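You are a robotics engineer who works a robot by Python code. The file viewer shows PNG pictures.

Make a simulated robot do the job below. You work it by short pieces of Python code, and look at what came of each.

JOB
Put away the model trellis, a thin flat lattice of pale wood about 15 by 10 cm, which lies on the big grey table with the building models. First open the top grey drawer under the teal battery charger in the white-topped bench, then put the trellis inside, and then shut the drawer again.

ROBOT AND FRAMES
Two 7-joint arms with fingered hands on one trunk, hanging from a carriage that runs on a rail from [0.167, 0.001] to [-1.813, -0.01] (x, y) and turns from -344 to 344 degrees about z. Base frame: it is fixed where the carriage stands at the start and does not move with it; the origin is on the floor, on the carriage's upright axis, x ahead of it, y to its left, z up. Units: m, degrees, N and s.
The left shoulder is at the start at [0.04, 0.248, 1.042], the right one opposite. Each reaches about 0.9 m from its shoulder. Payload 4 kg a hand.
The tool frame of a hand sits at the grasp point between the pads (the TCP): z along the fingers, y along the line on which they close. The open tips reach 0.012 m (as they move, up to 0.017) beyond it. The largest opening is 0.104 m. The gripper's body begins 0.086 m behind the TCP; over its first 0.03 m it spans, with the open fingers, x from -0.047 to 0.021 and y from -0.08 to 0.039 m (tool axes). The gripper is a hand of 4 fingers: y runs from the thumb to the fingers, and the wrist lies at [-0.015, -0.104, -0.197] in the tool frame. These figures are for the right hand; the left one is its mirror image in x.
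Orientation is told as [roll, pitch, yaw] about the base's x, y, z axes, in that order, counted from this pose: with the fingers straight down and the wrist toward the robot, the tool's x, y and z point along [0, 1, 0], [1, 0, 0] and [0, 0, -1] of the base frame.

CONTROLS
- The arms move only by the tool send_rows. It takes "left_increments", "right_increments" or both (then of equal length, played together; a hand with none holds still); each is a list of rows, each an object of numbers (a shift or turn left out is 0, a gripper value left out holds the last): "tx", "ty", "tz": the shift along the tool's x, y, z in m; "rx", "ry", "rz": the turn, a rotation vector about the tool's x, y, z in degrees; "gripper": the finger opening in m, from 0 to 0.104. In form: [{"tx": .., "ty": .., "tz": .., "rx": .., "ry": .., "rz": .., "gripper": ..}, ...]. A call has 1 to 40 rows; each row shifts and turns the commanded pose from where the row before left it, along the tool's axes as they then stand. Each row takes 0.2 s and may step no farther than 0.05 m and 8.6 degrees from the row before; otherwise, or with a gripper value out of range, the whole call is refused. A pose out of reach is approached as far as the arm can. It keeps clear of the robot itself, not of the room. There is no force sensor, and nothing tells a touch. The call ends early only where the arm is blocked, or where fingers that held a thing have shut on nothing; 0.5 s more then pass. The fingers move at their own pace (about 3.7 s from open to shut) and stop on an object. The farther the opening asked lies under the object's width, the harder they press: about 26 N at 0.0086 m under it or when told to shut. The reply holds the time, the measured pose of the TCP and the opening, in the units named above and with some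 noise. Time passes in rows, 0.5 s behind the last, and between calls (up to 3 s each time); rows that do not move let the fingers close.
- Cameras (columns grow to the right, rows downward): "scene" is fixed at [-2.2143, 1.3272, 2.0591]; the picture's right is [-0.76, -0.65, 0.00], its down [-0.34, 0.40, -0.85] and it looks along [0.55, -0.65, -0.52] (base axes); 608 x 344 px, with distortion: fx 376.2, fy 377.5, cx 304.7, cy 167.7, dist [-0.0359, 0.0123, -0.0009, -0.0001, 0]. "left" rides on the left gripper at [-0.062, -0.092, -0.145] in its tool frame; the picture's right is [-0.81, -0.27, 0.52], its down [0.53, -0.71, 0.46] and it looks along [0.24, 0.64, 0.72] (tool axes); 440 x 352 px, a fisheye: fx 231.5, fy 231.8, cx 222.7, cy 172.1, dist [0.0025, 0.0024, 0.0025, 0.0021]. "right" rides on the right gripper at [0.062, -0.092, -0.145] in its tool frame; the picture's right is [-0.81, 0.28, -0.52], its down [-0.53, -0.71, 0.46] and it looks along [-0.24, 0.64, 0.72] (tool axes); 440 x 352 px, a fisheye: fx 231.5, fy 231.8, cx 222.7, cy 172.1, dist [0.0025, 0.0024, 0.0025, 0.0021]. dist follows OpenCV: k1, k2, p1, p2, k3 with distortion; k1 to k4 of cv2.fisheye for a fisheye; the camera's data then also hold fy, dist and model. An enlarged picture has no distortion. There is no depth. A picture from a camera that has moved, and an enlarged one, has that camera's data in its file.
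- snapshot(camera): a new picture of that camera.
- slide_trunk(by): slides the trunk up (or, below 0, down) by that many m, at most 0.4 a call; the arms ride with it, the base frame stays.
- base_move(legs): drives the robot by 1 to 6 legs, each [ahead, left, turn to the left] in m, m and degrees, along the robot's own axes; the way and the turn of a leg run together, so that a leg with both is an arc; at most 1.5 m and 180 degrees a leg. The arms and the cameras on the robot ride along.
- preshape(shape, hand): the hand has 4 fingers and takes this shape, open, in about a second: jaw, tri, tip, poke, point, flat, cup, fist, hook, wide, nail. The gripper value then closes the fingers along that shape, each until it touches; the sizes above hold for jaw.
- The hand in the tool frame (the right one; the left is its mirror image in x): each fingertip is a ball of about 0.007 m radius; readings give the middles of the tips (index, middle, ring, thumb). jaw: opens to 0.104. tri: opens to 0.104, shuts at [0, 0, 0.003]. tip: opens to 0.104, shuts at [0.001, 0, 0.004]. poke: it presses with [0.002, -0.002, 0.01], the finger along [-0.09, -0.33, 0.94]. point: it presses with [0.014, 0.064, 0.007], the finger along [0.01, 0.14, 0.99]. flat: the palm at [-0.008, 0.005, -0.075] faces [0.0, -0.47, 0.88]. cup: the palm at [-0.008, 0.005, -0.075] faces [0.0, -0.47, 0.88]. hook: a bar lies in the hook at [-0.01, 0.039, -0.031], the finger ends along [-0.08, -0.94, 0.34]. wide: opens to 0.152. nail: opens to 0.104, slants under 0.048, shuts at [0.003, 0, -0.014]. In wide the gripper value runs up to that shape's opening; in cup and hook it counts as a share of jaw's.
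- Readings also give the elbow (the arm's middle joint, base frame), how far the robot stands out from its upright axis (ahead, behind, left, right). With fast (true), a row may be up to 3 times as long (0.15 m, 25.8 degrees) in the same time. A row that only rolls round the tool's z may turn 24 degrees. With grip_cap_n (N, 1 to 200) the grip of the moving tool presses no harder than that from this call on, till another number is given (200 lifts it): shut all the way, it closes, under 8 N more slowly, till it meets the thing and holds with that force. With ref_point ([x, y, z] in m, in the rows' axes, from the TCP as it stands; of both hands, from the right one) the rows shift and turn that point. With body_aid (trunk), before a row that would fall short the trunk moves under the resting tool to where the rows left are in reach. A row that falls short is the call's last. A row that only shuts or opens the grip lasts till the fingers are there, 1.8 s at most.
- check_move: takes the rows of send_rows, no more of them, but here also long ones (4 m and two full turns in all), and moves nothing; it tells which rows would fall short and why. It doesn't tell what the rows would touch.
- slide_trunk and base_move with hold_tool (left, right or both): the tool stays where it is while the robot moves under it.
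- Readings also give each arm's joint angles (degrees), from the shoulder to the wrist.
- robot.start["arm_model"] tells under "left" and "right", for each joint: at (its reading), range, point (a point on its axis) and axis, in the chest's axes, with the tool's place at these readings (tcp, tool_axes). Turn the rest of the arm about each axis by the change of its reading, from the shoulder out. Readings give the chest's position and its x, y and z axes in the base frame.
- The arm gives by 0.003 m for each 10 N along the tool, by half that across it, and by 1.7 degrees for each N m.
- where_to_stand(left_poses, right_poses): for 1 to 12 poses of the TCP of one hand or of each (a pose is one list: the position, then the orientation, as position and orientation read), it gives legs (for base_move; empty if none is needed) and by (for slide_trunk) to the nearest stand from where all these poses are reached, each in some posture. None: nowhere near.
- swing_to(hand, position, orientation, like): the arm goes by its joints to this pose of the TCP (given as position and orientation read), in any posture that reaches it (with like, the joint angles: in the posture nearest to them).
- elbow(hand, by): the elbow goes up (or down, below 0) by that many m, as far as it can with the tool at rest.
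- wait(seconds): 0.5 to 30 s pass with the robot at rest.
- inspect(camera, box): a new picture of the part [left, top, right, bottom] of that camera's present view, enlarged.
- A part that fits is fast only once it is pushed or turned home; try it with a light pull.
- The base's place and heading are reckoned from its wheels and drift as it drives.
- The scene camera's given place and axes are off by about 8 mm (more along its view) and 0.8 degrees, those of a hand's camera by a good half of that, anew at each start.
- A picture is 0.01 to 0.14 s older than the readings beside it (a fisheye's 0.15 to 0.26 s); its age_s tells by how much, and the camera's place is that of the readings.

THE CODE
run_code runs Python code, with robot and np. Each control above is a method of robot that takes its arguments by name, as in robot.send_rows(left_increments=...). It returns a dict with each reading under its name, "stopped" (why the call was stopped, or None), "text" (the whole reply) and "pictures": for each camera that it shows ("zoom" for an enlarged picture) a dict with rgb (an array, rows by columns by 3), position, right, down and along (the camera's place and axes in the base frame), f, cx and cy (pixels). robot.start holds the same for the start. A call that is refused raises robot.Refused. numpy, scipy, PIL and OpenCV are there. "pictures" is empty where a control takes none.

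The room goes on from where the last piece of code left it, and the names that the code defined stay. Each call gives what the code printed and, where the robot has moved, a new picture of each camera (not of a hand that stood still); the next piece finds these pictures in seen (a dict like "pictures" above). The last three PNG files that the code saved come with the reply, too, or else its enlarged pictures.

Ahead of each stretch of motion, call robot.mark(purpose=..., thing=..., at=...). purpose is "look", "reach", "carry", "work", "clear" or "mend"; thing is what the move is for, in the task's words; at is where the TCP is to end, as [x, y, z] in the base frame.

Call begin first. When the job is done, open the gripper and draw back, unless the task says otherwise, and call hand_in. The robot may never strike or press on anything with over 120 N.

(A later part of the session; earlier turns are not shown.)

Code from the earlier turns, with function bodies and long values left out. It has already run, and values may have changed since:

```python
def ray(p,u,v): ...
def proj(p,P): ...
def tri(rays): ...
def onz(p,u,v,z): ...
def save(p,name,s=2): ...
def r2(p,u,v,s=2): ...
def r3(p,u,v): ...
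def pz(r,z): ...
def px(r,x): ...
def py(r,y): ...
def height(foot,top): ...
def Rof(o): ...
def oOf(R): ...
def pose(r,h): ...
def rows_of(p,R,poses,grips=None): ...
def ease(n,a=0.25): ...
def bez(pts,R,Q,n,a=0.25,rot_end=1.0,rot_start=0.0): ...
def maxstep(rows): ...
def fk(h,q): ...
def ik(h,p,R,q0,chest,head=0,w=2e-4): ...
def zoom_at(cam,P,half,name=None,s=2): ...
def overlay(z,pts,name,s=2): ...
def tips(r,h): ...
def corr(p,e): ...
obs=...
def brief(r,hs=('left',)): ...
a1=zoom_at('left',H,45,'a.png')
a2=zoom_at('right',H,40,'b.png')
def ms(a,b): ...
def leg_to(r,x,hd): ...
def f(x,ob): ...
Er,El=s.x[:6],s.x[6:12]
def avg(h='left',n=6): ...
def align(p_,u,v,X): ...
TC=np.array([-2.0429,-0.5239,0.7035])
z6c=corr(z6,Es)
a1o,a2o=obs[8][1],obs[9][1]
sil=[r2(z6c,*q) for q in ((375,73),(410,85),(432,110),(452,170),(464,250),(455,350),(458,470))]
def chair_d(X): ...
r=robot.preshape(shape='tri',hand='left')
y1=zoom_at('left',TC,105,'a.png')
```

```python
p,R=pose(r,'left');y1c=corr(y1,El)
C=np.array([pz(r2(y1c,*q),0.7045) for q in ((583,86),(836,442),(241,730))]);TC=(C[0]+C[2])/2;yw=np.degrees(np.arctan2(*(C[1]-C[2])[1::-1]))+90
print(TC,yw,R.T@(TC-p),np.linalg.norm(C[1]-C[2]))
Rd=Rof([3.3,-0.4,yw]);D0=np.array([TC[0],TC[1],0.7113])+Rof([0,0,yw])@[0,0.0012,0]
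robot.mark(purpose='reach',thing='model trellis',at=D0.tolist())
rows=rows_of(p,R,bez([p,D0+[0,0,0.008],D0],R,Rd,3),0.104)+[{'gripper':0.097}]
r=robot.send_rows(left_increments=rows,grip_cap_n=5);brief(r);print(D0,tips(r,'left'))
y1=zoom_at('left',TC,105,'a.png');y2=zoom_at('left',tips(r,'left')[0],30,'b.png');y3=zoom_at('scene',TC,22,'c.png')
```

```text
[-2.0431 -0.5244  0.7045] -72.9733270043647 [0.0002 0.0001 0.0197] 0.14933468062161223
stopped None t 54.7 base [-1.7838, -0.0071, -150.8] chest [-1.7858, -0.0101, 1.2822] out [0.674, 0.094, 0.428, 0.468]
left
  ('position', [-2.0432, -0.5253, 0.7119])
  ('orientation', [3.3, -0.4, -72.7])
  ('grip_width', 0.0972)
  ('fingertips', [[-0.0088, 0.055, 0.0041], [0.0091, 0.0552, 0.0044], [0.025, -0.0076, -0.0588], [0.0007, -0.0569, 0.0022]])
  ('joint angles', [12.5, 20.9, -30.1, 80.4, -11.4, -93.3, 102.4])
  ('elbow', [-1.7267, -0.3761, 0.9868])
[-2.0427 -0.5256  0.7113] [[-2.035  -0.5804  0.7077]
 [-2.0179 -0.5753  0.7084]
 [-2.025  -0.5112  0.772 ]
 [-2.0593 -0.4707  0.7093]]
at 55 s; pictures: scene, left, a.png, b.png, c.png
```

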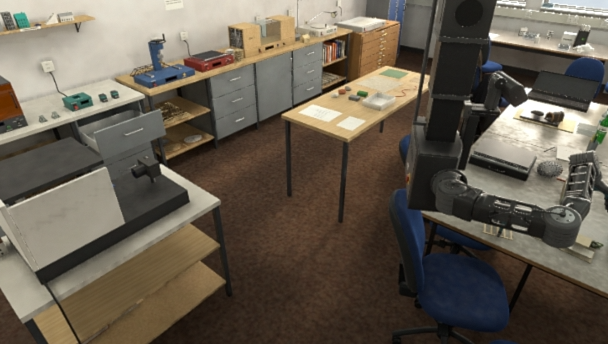

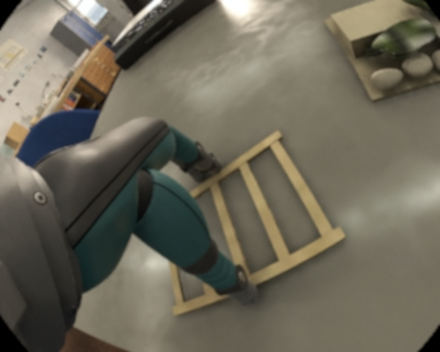

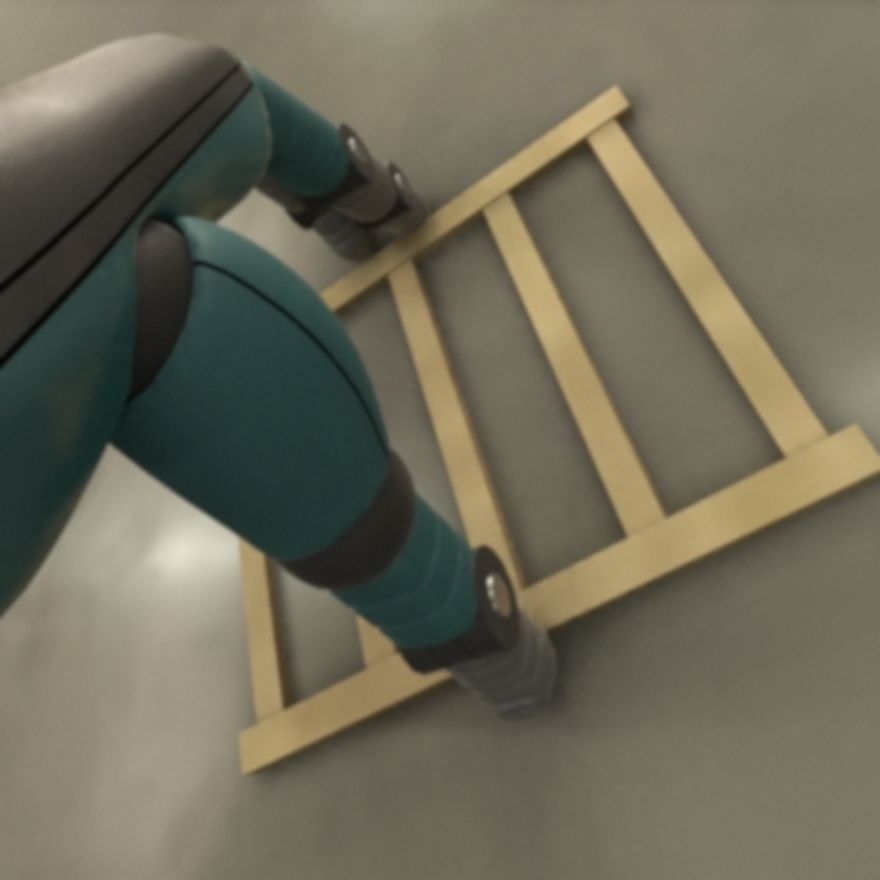

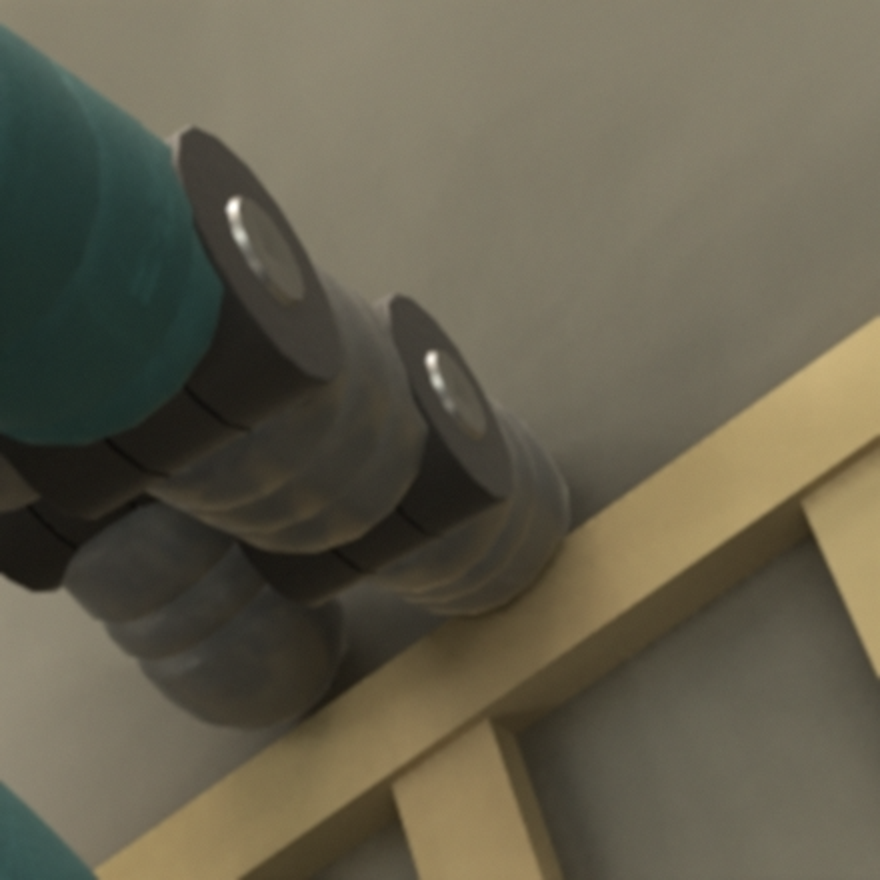

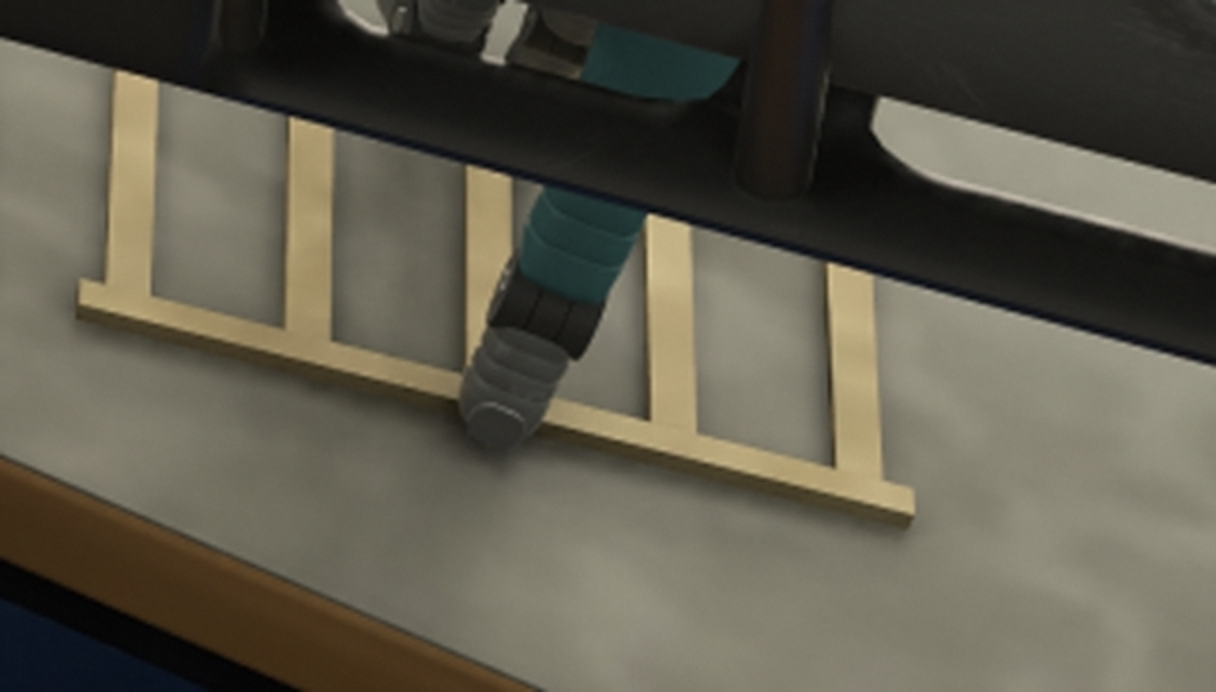

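```python
D0b=D0-[0,0,0.0017];D1=np.array([-2.085,-0.462,D0b[2]]);Rd1=Rof([3.3,-0.4,-120])
P=[(D0b,Rd)]+bez([D0b,D0b+[-0.02,0.025,0],D1],Rd,Rd1,12)
rows=rows_of(D0,Rd,P);print(maxstep(rows))
robot.mark(purpose='work',thing='model trellis',at=D1.tolist())
r=robot.send_rows(left_increments=rows);brief(r);print(D1,tips(r,'left'))
y1=zoom_at('left',D1,115,'a.png');y3=zoom_at('scene',D1,30,'c.png')
```

```text
(np.float64(0.007717055325527189), np.float64(4.750168989458116))
stopped None t 57.7 base [-1.7838, -0.0071, -150.8] chest [-1.7836, -0.0098, 1.2816] out [0.675, 0.094, 0.478, 0.468]
left
  ('position', [-2.0865, -0.4631, 0.7118])
  ('orientation', [3.2, -0.2, -119.6])
  ('grip_width', 0.0917)
  ('fingertips', [[-0.0084, 0.0537, 0.003], [0.0088, 0.0533, 0.0042], [0.0247, -0.0074, -0.0579], [0.0007, -0.0569, 0.0022]])
  ('joint angles', [10.4, 30.5, -43.1, 91.7, -8.0, -71.4, 77.8])
  ('elbow', [-1.6949, -0.4094, 0.9992])
[-2.085  -0.462   0.7096] [[-2.1202 -0.5057  0.7085]
 [-2.105  -0.5139  0.7083]
 [-2.0641 -0.4671  0.771 ]
 [-2.0577 -0.414   0.7094]]
at 58 s; pictures: scene, left, a.png, c.png
```

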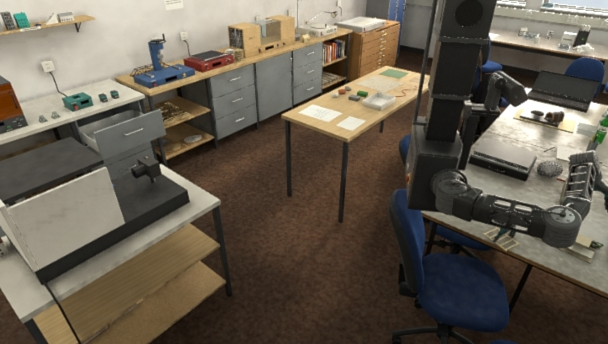

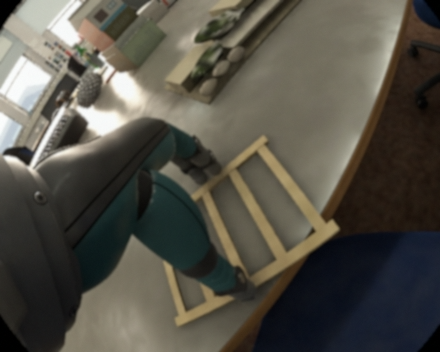

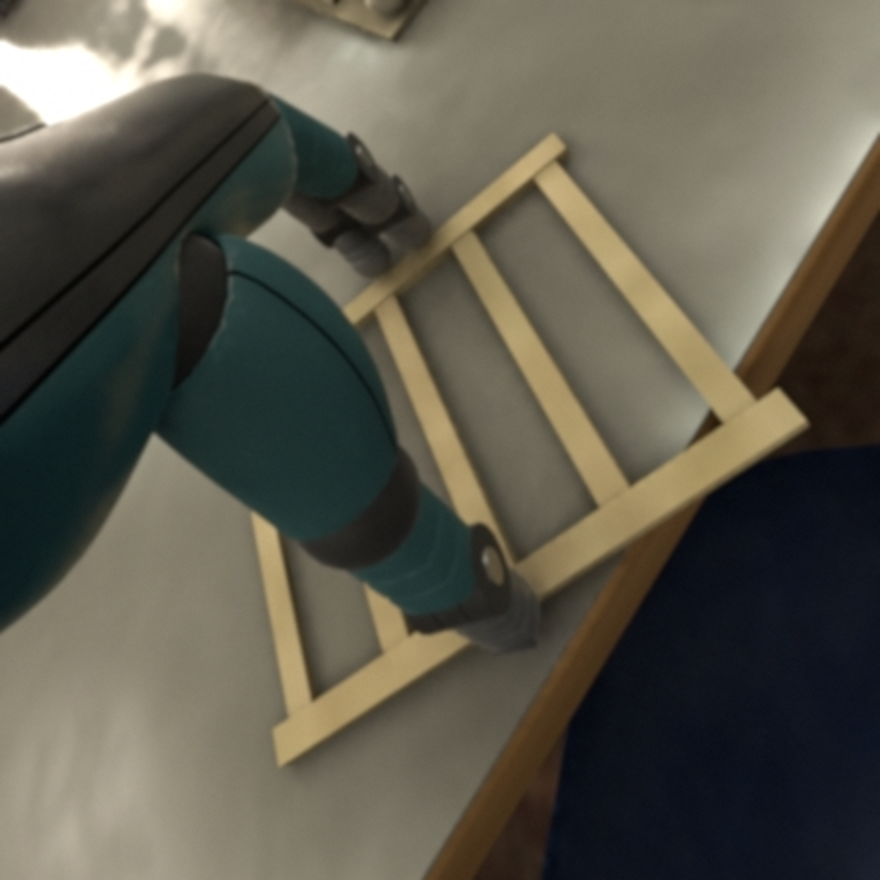

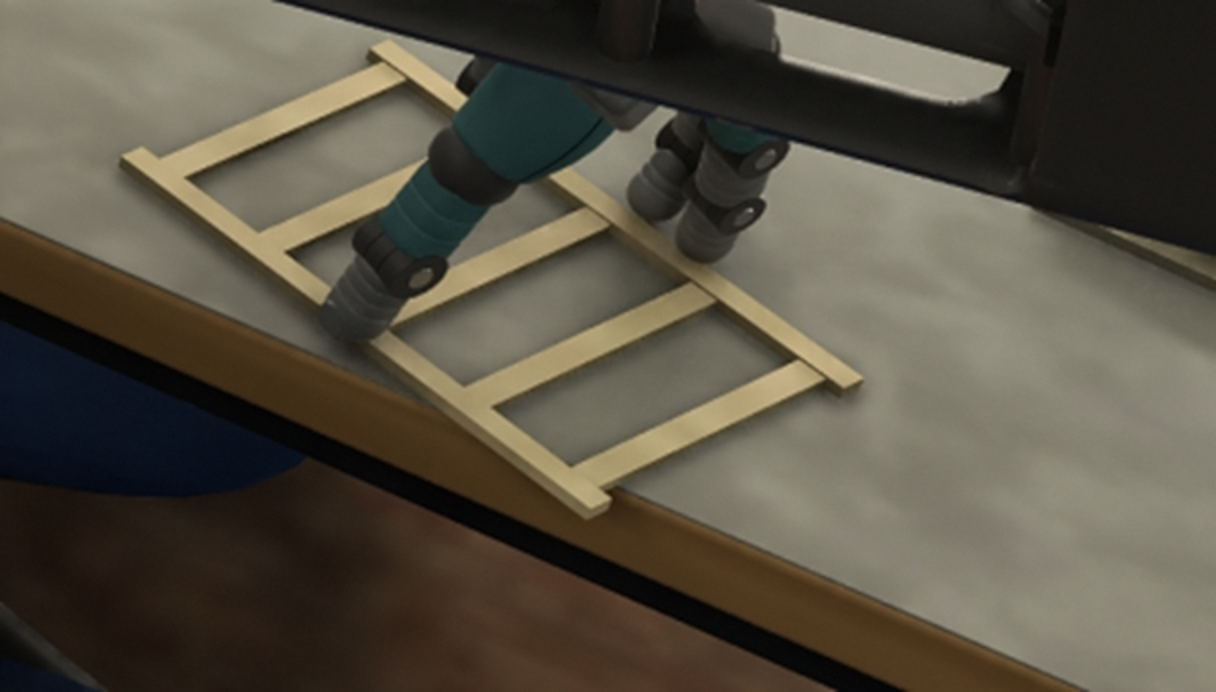

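```python
def trel(z,a,b,c,ed,zt=0.7045):
    zc=corr(z,El);C=np.array([pz(r2(zc,*q),zt) for q in (a,b,c)]);TC=(C[0]+C[2])/2;yw=np.degrees(np.arctan2(*(C[1]-C[2])[1::-1]))+90
    yw=(yw+180)%360-180
    E=np.array([pz(r2(zc,*q),zt-0.0035) for q in ed]);print('centre',TC,'yaw',yw,'size',np.linalg.norm(C[1]-C[2]),np.linalg.norm(C[1]-C[0]),'edge',E[:,1],'inside by',E[:,1].mean()-TC[1]);return TC,yw,E[:,1].mean()
TC,yw,ey=trel(y1,(553,132),(810,424),(279,768),((420,878),(610,572),(740,368),(878,134)))
p,R=pose(r,'left');print(R.T@(TC-p))
```

```text
centre [-2.0783 -0.4641  0.7045] yaw -113.78116071076397 size 0.14955336697257268 0.10685233314573797 edge [-0.4049 -0.4039 -0.4027 -0.4032] inside by 0.06042117594629326
[ 0.0072 -0.0032  0.0077]
at 58 s; pictures: none, as the robot has not moved
```

```python
D2=D1+[0.007,0.040,0.001]
rows=rows_of(D1,Rd1,bez([D1,D2],Rd1,Rd1,7,a=0.3))
robot.mark(purpose='work',thing='model trellis',at=D2.tolist())
r=robot.send_rows(left_increments=rows);brief(r);print(D2,tips(r,'left'))
y1=zoom_at('left',D2,115,'a.png');y3=zoom_at('scene',D2,30,'c.png')
```

```text
stopped None t 59.6 base [-1.7838, -0.0071, -150.8] chest [-1.7837, -0.0097, 1.2815] out [0.675, 0.094, 0.467, 0.468]
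left
  ('position', [-2.0788, -0.4232, 0.7122])
  ('orientation', [3.2, -0.3, -119.9])
  ('grip_width', 0.0963)
  ('fingertips', [[-0.0079, 0.0496, 0.0063], [0.0087, 0.0527, 0.0036], [0.0247, -0.0074, -0.0579], [0.0008, -0.0562, 0.0033]])
  ('joint angles', [7.8, 28.6, -44.8, 95.1, -11.9, -74.9, 79.9])
  ('elbow', [-1.6857, -0.3945, 0.9907])
[-2.078  -0.422   0.7106] [[-2.1101 -0.4625  0.7057]
 [-2.0974 -0.4733  0.7094]
 [-2.0564 -0.4272  0.7713]
 [-2.0499 -0.375   0.7087]]
at 60 s; pictures: scene, left, a.png, c.png
```

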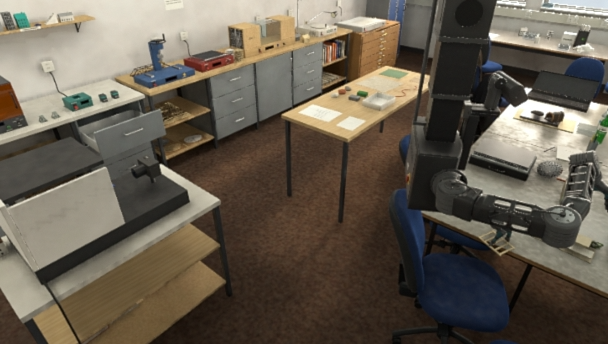

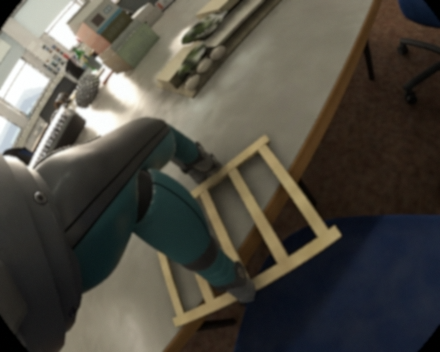

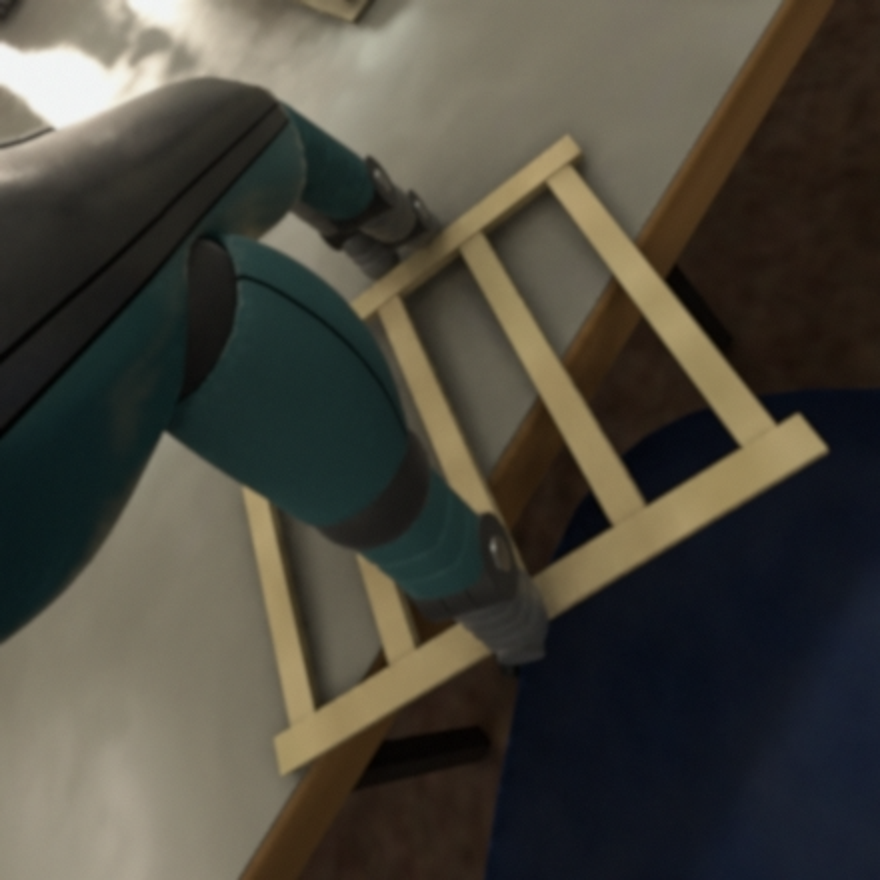

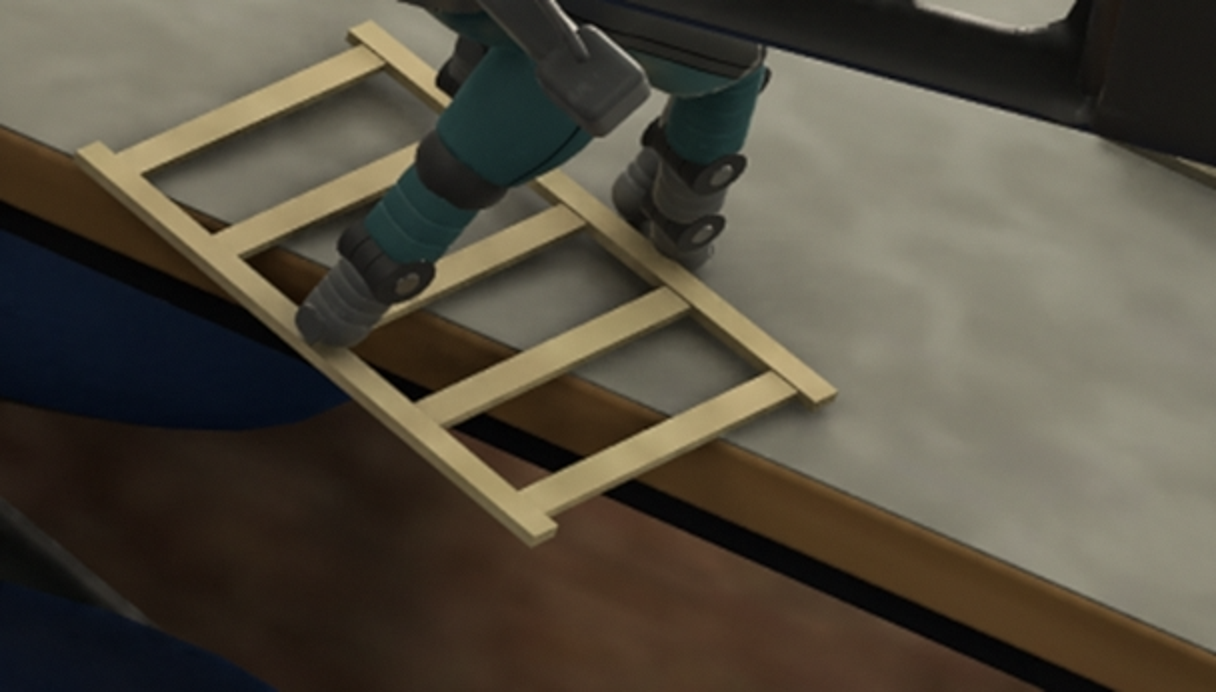

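```python
TC,yw,ey=trel(y1,(567,134),(829,449),(281,776),((238,878),(530,412),(655,205),(783,0)))
assert ey-TC[1]>0.012
D3=D2+[-0.0005,-0.001,0.014]
robot.mark(purpose='reach',thing='model trellis',at=[-2.055,-0.39,0.703])
rows=rows_of(D2,Rd1,[(D2+[-0.0005,-0.001,0.003],Rd1),(D2+[-0.0005,-0.001,0.007],Rd1),(D3,Rd1)],[None,None,0.104])
r=robot.send_rows(left_increments=rows);brief(r);print(D3,tips(r,'left'))
y1=zoom_at('left',D2,115,'a.png');y3=zoom_at('scene',D2,30,'c.png')
```

```text
centre [-2.0713 -0.4227  0.7045] yaw -115.51643371111959 size 0.15016036945292155 0.11034455941802943 edge [-0.4022 -0.4022 -0.4035 -0.4037] inside by 0.01976696872207212
stopped None t 60.7 base [-1.7838, -0.0071, -150.8] chest [-1.7834, -0.0094, 1.2815] out [0.674, 0.094, 0.469, 0.469]
left
  ('position', [-2.0783, -0.4234, 0.7236])
  ('orientation', [3.3, -0.3, -119.9])
  ('grip_width', 0.0973)
  ('fingertips', [[-0.0082, 0.054, 0.0035], [0.0088, 0.0576, 0.004], [0.0247, -0.0068, -0.0564], [0.0003, -0.0594, 0.002]])
  ('joint angles', [7.8, 29.1, -44.3, 97.2, -11.2, -76.5, 79.0])
  ('elbow', [-1.6835, -0.3959, 0.9944])
[-2.0785 -0.423   0.7246] [[-2.1122 -0.4662  0.7199]
 [-2.0992 -0.4778  0.7204]
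 [-2.0562 -0.4279  0.7813]
 [-2.0483 -0.3721  0.7213]]
at 61 s; pictures: scene, left, a.png, c.png
```

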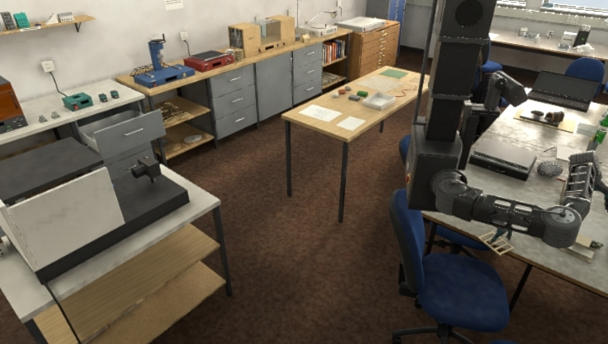

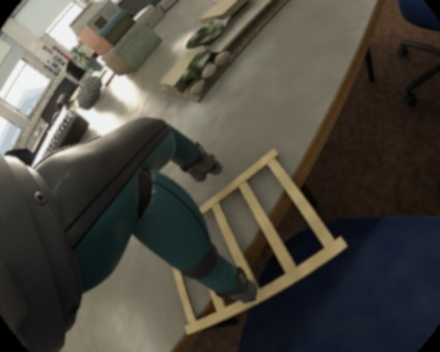

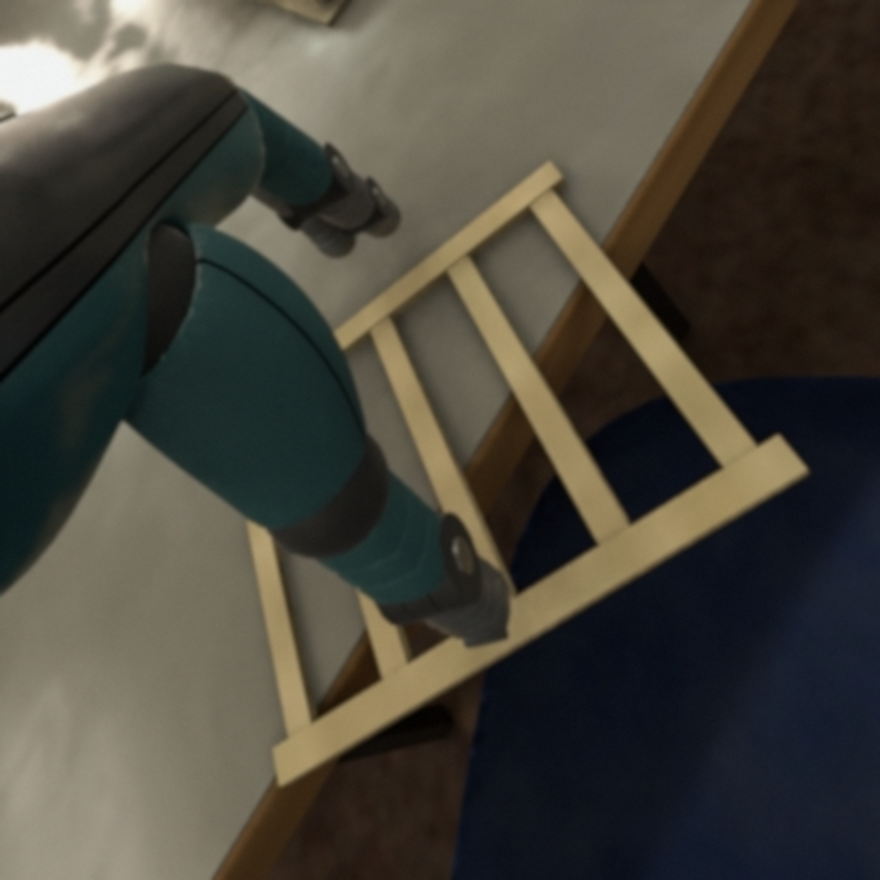

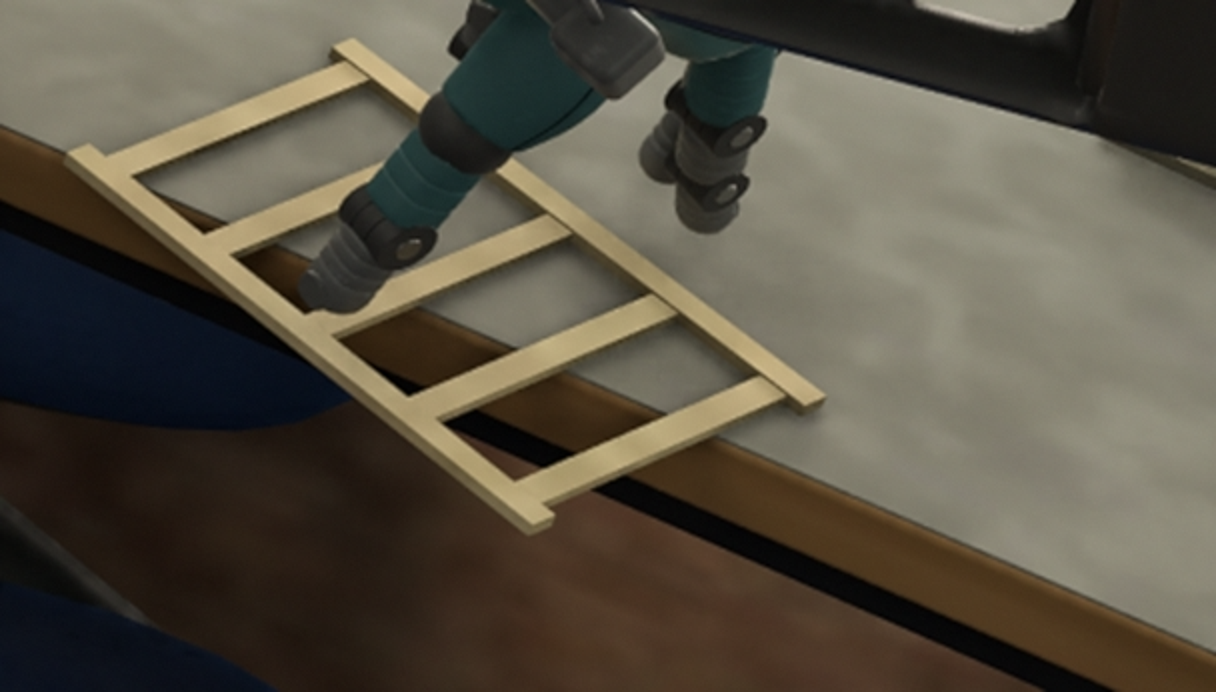

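```python
TC,yw,ey=trel(y1,(549,161),(810,470),(281,787),((213,878),(505,402),(625,208),(752,0)))
p,R=pose(r,'left');Rf=Rof([0,0,yw]);fw=Rf[:,1]
Rp=Rof([0,-63,yw]);Pin=TC+fw*(-0.053+0.017);Pin[2]=0.7028
Gp=Pin-Rp@[0,-0.0005,0.0035]
def handpts(g):
    I=lambda a:np.array([np.interp(g,[0,.04,.104],[x[k] for x in a]) for k in range(3)])
    ch_=[([np.array([0,-g/2-.008,.003]),I([(0,-.019,-.017),(0,-.037,-.02),(0,-.053,-.02)]),I([(0,-.026,-.046),(0,-.034,-.05),(0,-.037,-.047)]),np.array([0,-.02,-.09])],.0095)]
    for x in (-.009,.009): ch_.append(([np.array([x,g/2+.007,.004]),I([(x,.018,-.009),(x,.035,-.012),(x,.056,-.014)]),I([(x,.026,-.032),(x,.038,-.036),(x,.048,-.036)])],.0075))
    ch_.append(([np.array([.025,-.007,-.056]),np.array([.025,0,-.036]),np.array([.025,.025,-.038])],.008))
    return [(a*(1-t)+b*t,rr) for c,rr in ch_ for a,b in zip(c[:-1],c[1:]) for t in np.linspace(0,1,6)]
def boxd(X,lo,hi): return np.linalg.norm(np.maximum(0,np.maximum(np.array(lo)-X,X-np.array(hi))))
def clr(a,b,g):
    H_=[(a+b@x,rr) for x,rr in handpts(g)]
    return min(boxd(Rf.T@(X-TC),[-.075,-.053,0],[.075,.053,.004])-rr for X,rr in H_),min(boxd(X,[-3,-2,.64],[-1.6,ey,.701])-rr for X,rr in H_)
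P=bez([p,p-fw*0.05+[0,0,0.0],Gp-fw*0.035,Gp],R,Rp,15,a=0.3,rot_start=0.03,rot_end=0.92)
gs=[0.104]*7+list(np.linspace(0.097,0.05,8))
rows=rows_of(p,R,P,gs);print(maxstep(rows),Gp)
q=r['left_joint angles']
for (a,b),g in zip(P,gs):
    q,e,pts=ik('left',a,b,q,np.array(r['chest position']),-150.8)
    print(a,oOf(b).round(0),round(g,3),np.round(clr(a,b,g),4),q.round(0),pts[3].round(2),[round(float(chair_d(pts[3]*(1-t)+pts[5]*t)),3) for t in (0,.5,1)])
print([np.round(clr(Gp,Rp,g),4) for g in (0.03,0.015,0.008)])
print(robot.check_move(left_increments=rows)['text'])
```

```text
centre [-2.0657 -0.4154  0.7045] yaw -114.66753356752406 size 0.14956007704737245 0.10665199267867287 edge [-0.4028 -0.4037 -0.4039 -0.4046] inside by 0.01168779848648338
(np.float64(0.0071865434360170975), np.float64(6.004520479840168)) [-2.0495 -0.3801  0.7048]
[-2.0775 -0.4217  0.7236] [   3.   -0. -120.] 0.104 [0.0063 0.0109] [  8.  29. -44.  97. -11. -77.  79.] [-1.68 -0.4   0.99] [0.168, 0.236, 0.34]
[-2.076  -0.4186  0.7235] [   3.   -3. -120.] 0.104 [0.0038 0.0133] [  7.  29. -45.  98. -15. -77.  81.] [-1.68 -0.39  0.99] [0.164, 0.228, 0.331]
[-2.0738 -0.414   0.7233] [   3.   -7. -120.] 0.104 [0.     0.0174] [  6.  29. -47.  98. -21. -77.  85.] [-1.67 -0.39  0.99] [0.158, 0.214, 0.312]
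[-2.0709 -0.408   0.7229] [   3.  -12. -119.] 0.104 [0.0001 0.0227] [  4.  28. -50.  98. -29. -78.  89.] [-1.67 -0.38  0.99] [0.15, 0.197, 0.287]
[-2.0676 -0.4017  0.7221] [   3.  -18. -119.] 0.104 [0.005 0.028] [  3.  27. -52.  96. -37. -79.  94.] [-1.67 -0.37  0.98] [0.141, 0.179, 0.261]
[-2.0643 -0.3954  0.7211] [   3.  -24. -119.] 0.104 [0.0103 0.033 ] [  3.  26. -55.  94. -45. -80.  99.] [-1.67 -0.37  0.98] [0.133, 0.162, 0.238]
[-2.0608 -0.3892  0.7198] [   3.  -30. -118.] 0.104 [0.0161 0.0374] [  3.  24. -58.  91. -53. -83. 104.] [-1.67 -0.36  0.98] [0.126, 0.147, 0.217]
[-2.0573 -0.3832  0.7182] [   3.  -36. -118.] 0.097 [0.0194 0.0391] [  3.  23. -60.  86. -60. -85. 109.] [-1.67 -0.35  0.97] [0.12, 0.133, 0.2]
[-2.0536 -0.3773  0.7162] [   2.  -42. -117.] 0.09 [0.0227 0.0397] [  3.  20. -63.  81. -66. -89. 114.] [-1.68 -0.34  0.97] [0.115, 0.122, 0.188]
[-2.0499 -0.3718  0.7137] [   2.  -48. -117.] 0.084 [0.026 0.039] [  3.  18. -65.  75. -71. -92. 118.] [-1.69 -0.32  0.97] [0.108, 0.115, 0.179]
[-2.0459 -0.3672  0.7099] [   1.  -54. -116.] 0.077 [0.0288 0.0365] [  4.  15. -67.  67. -76. -96. 123.] [-1.7  -0.31  0.96] [0.102, 0.113, 0.172]
[-2.0455 -0.3705  0.7058] [   1.  -60. -115.] 0.07 [0.0255 0.0324] [  6.  11. -68.  58. -79. -99. 129.] [-1.72 -0.3   0.96] [0.102, 0.119, 0.165]
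[-2.0473 -0.3752  0.705 ] [  -0.  -63. -115.] 0.063 [0.0208 0.0296] [   7.    9.  -68.   53.  -81. -100.  131.] [-1.73 -0.29  0.96] [0.104, 0.119, 0.165]
[-2.0487 -0.3784  0.7049] [  -0.  -63. -115.] 0.057 [0.0179 0.0263] [   7.    9.  -68.   53.  -81. -100.  132.] [-1.73 -0.29  0.96] [0.105, 0.121, 0.168]
[-2.0495 -0.3801  0.7048] [  -0.  -63. -115.] 0.05 [0.0162 0.0232] [   7.    9.  -68.   53.  -81. -100.  132.] [-1.73 -0.29  0.96] [0.106, 0.122, 0.169]
[array([0.0077, 0.0154]), array([0.0012, 0.0109]), array([-0.0018,  0.0094])]
every row is in reach
left fingertips at the last pose, as now bent (base frame): [[-2.068, -0.402, 0.751], [-2.054, -0.411, 0.756], [-2.004, -0.342, 0.724], [-2.039, -0.357, 0.651]]
at 61 s; pictures: scene
```

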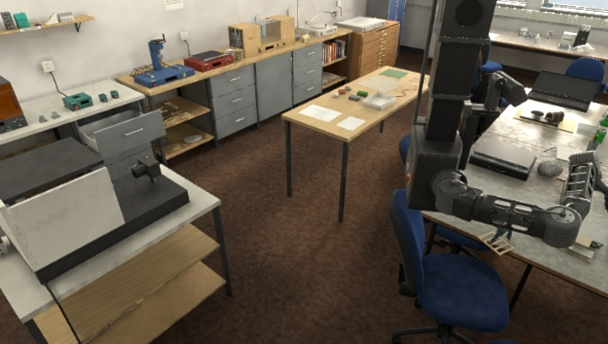

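```python
Rp=Rof([0,-62,yw-2]);Pin=TC+fw*(-0.053+0.019);Pin[2]=0.705
Gp=Pin-Rp@[0,-0.0005,0.0035]
P=bez([p,p-fw*0.06+[0,0,0.015],Gp-fw*0.03+[0,0,0.003],Gp],R,Rp,15,a=0.25,rot_start=0.2,rot_end=0.97)
gs=[0.104]*5+list(np.linspace(0.097,0.04,10))
rows=rows_of(p,R,P,gs);print(maxstep(rows),Gp)
cl=np.array([clr(a,b,g) for (a,b),g in zip(P,gs)]);print(cl.T)
t=robot.check_move(left_increments=rows)['text'];print(t)
if cl[2:,0].min()>0.0095 and t.startswith('every') and maxstep(rows)[1]<8.5:
    robot.mark(purpose='reach',thing='model trellis',at=Gp.tolist())
    r=robot.send_rows(left_increments=rows,grip_cap_n=10);brief(r);print(Gp,tips(r,'left'))
    y1=zoom_at('left',Gp,70,'a.png');y3=zoom_at('scene',Gp,26,'c.png')
```

```text
(np.float64(0.007044046803914978), np.float64(6.521162835540838)) [-2.0502 -0.382   0.7071]
[[0.0068 0.0076 0.0096 0.0121 0.0125 0.012  0.0129 0.0142 0.0156 0.0173
  0.0187 0.017  0.0143 0.0119 0.0094]
 [0.0114 0.0122 0.0133 0.0156 0.023  0.0291 0.0338 0.037  0.0384 0.038
  0.0345 0.0295 0.0265 0.0238 0.0207]]
every row is in reach
left fingertips at the last pose, as now bent (base frame): [[-2.07, -0.404, 0.753], [-2.056, -0.414, 0.758], [-2.004, -0.346, 0.727], [-2.038, -0.359, 0.654]]
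at 61 s; pictures: scene
```

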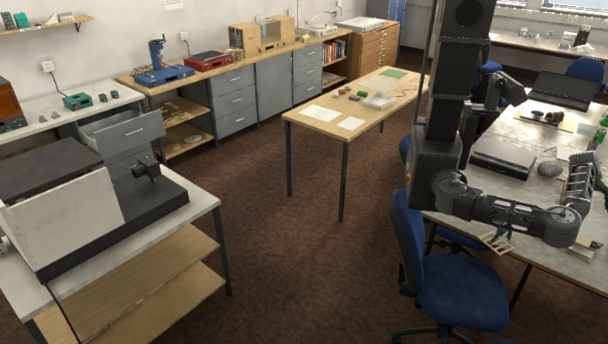

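```python
robot.mark(purpose='reach',thing='model trellis',at=Gp.tolist())
r=robot.send_rows(left_increments=rows,grip_cap_n=10);brief(r);print(Gp,tips(r,'left'),chair_d(np.array(r['left_elbow'])))
y1=zoom_at('left',Gp,70,'a.png');y3=zoom_at('scene',Gp,26,'c.png')
```

```text
stopped None t 64.3 base [-1.7838, -0.0071, -150.8] chest [-1.7851, -0.0105, 1.2811] out [0.674, 0.094, 0.369, 0.469]
left
  ('position', [-2.0502, -0.3806, 0.7072])
  ('orientation', [0.4, -62.3, -117.2])
  ('grip_width', 0.0434)
  ('fingertips', [[-0.0087, 0.0272, 0.004], [0.0094, 0.0269, 0.004], [0.0247, -0.0066, -0.0546], [0.0005, -0.0298, 0.0032]])
  ('joint angles', [6.0, 11.8, -67.2, 56.6, -82.1, -97.8, 130.4])
  ('elbow', [-1.719, -0.301, 0.9593])
[-2.0502 -0.382   0.7071] [[-2.0653 -0.3911  0.7294]
 [-2.0491 -0.3991  0.7292]
 [-2.005  -0.3459  0.7268]
 [-2.0447 -0.371   0.6793]] 0.10402545043001744
at 64 s; pictures: scene, left, a.png, c.png
```

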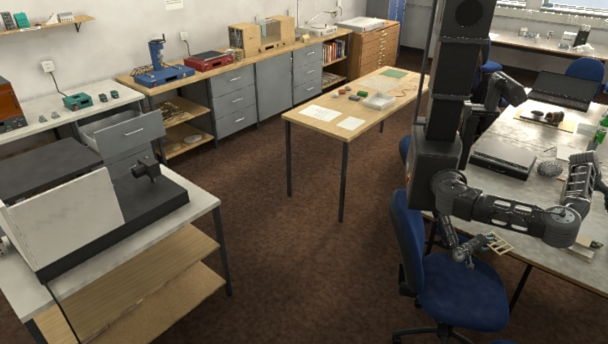

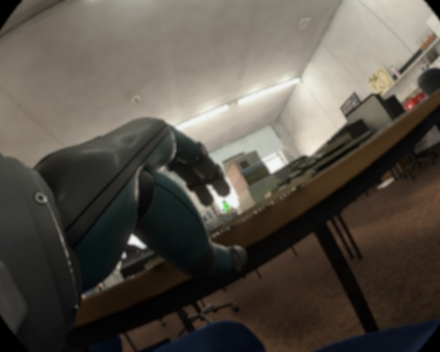

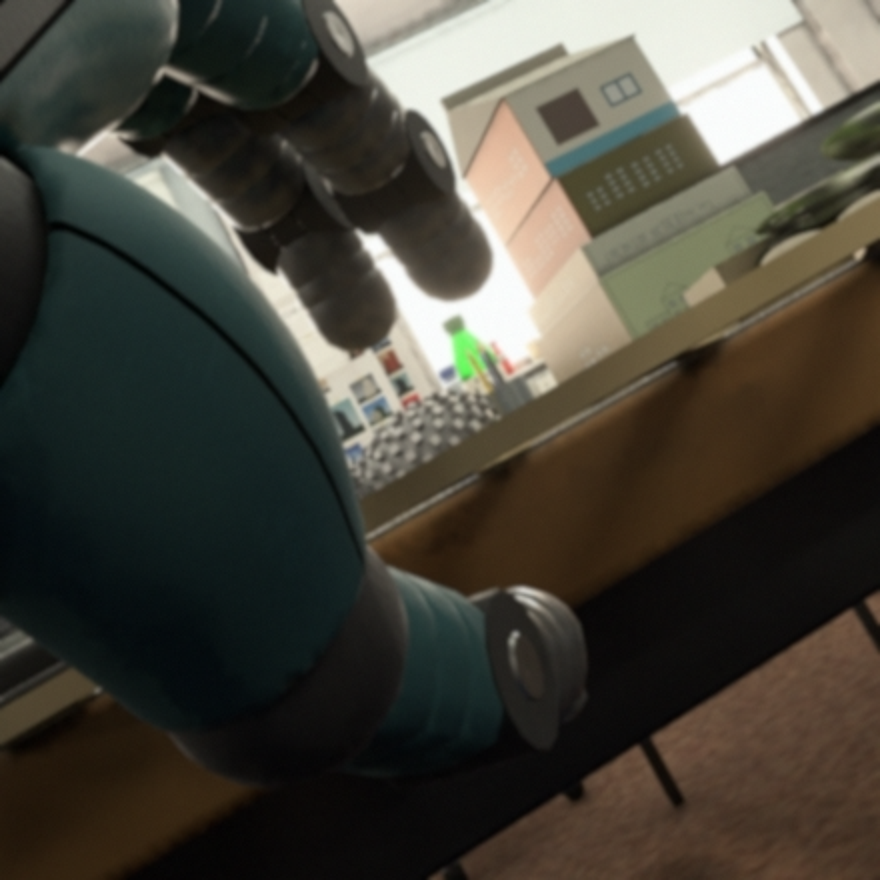

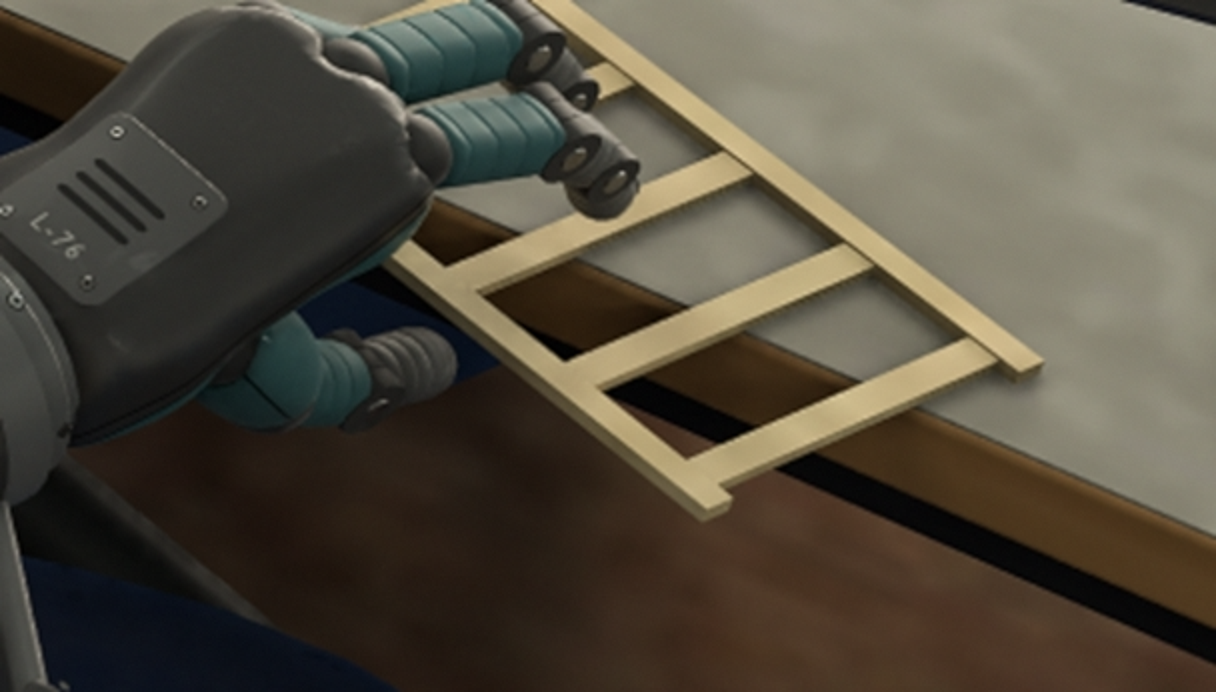

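```python
r=robot.send_rows(left_increments=[{'gripper':0.0},{'gripper':0.0},{}],grip_cap_n=8);brief(r);print(tips(r,'left'))
y1=zoom_at('left',Gp,70,'a.png');y3=zoom_at('scene',Gp,26,'c.png')
```

```text
stopped None t 66.9 base [-1.7838, -0.0071, -150.8] chest [-1.7851, -0.0107, 1.2811] out [0.674, 0.094, 0.369, 0.468]
left
  ('position', [-2.05, -0.3818, 0.7077])
  ('orientation', [0.5, -62.4, -117.2])
  ('grip_width', 0.0045)
  ('fingertips', [[-0.0082, 0.0072, 0.0047], [0.008, 0.0068, 0.0039], [0.0246, -0.0065, -0.0629], [0.0005, -0.0111, 0.0017]])
  ('joint angles', [6.0, 11.8, -67.2, 56.6, -82.2, -97.9, 130.4])
  ('elbow', [-1.719, -0.301, 0.9593])
[[-2.0607 -0.3848  0.7119]
 [-2.0458 -0.3913  0.712 ]
 [-2.0017 -0.3404  0.7312]
 [-2.0479 -0.3788  0.6971]]
at 67 s; pictures: scene, left, a.png, c.png
```

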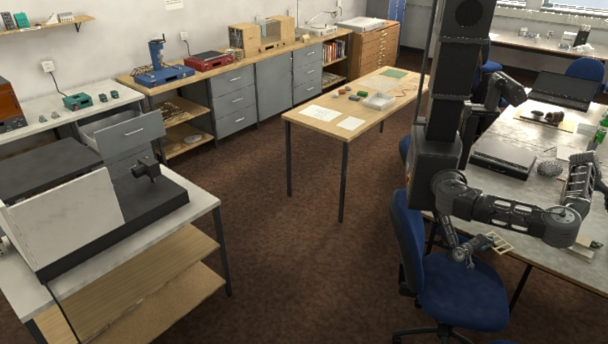

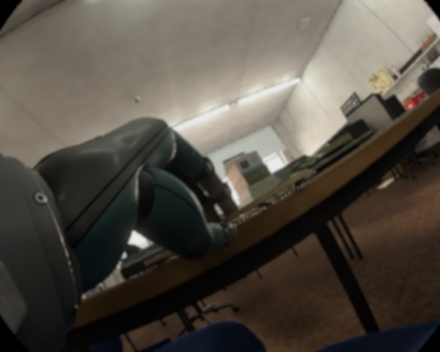

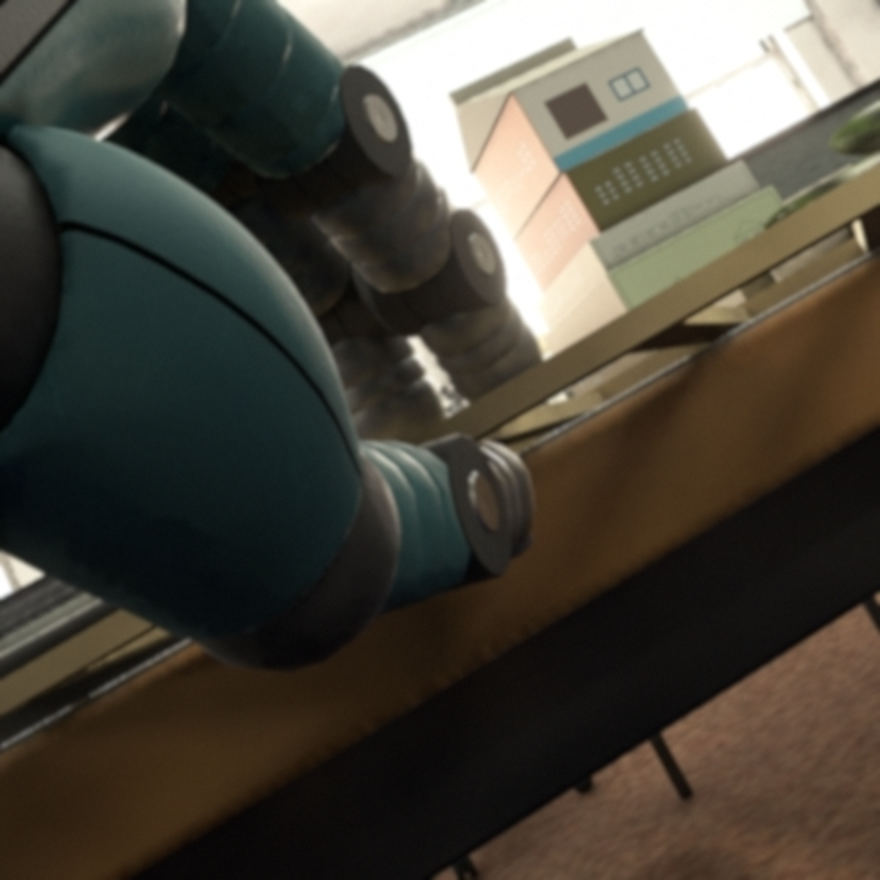

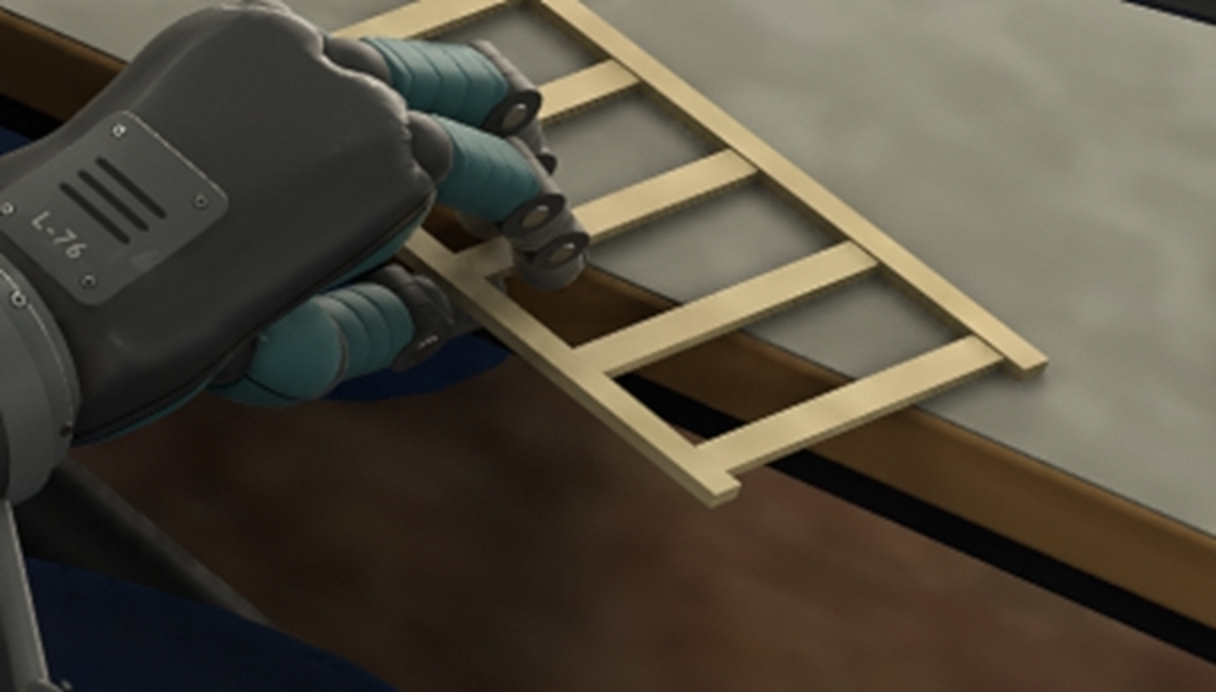

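```python
L1=Gp+[0,0,0.085]+fw*0.03;Rl=Rof([0,-56,yw-2])
rows=rows_of(Gp,Rp,bez([Gp,Gp+[0,0,0.04],L1],Rp,Rl,10,a=0.35,rot_start=0.5));print(maxstep(rows))
robot.mark(purpose='carry',thing='model trellis',at=L1.tolist())
r=robot.send_rows(left_increments=rows);brief(r);print(tips(r,'left'))
y1=zoom_at('left',L1+Rl@[0,0,0.03],95,'a.png');y3=zoom_at('scene',L1,30,'c.png');h0=robot.snapshot(camera='left')['pictures']['left']
```

```text
(np.float64(0.012238262367368651), np.float64(1.606118546845124))
stopped None t 69.3 base [-1.7838, -0.0071, -150.8] chest [-1.7852, -0.0107, 1.2811] out [0.674, 0.094, 0.444, 0.468]
left
  ('position', [-2.0643, -0.4094, 0.7924])
  ('orientation', [-0.2, -56.2, -116.7])
  ('grip_width', 0.0044)
  ('fingertips', [[-0.0086, 0.0051, 0.0042], [0.0076, 0.006, 0.0028], [0.0253, -0.0048, -0.065], [-0.0001, -0.0091, 0.0022]])
  ('joint angles', [3.8, 25.5, -62.7, 87.7, -75.9, -93.4, 112.6])
  ('elbow', [-1.6717, -0.3629, 0.9752])
[[-2.0748 -0.4112  0.7943]
 [-2.0601 -0.4179  0.7958]
 [-2.0161 -0.3703  0.8245]
 [-2.0629 -0.4065  0.7836]]
at 69 s; pictures: scene, left, a.png, c.png
```

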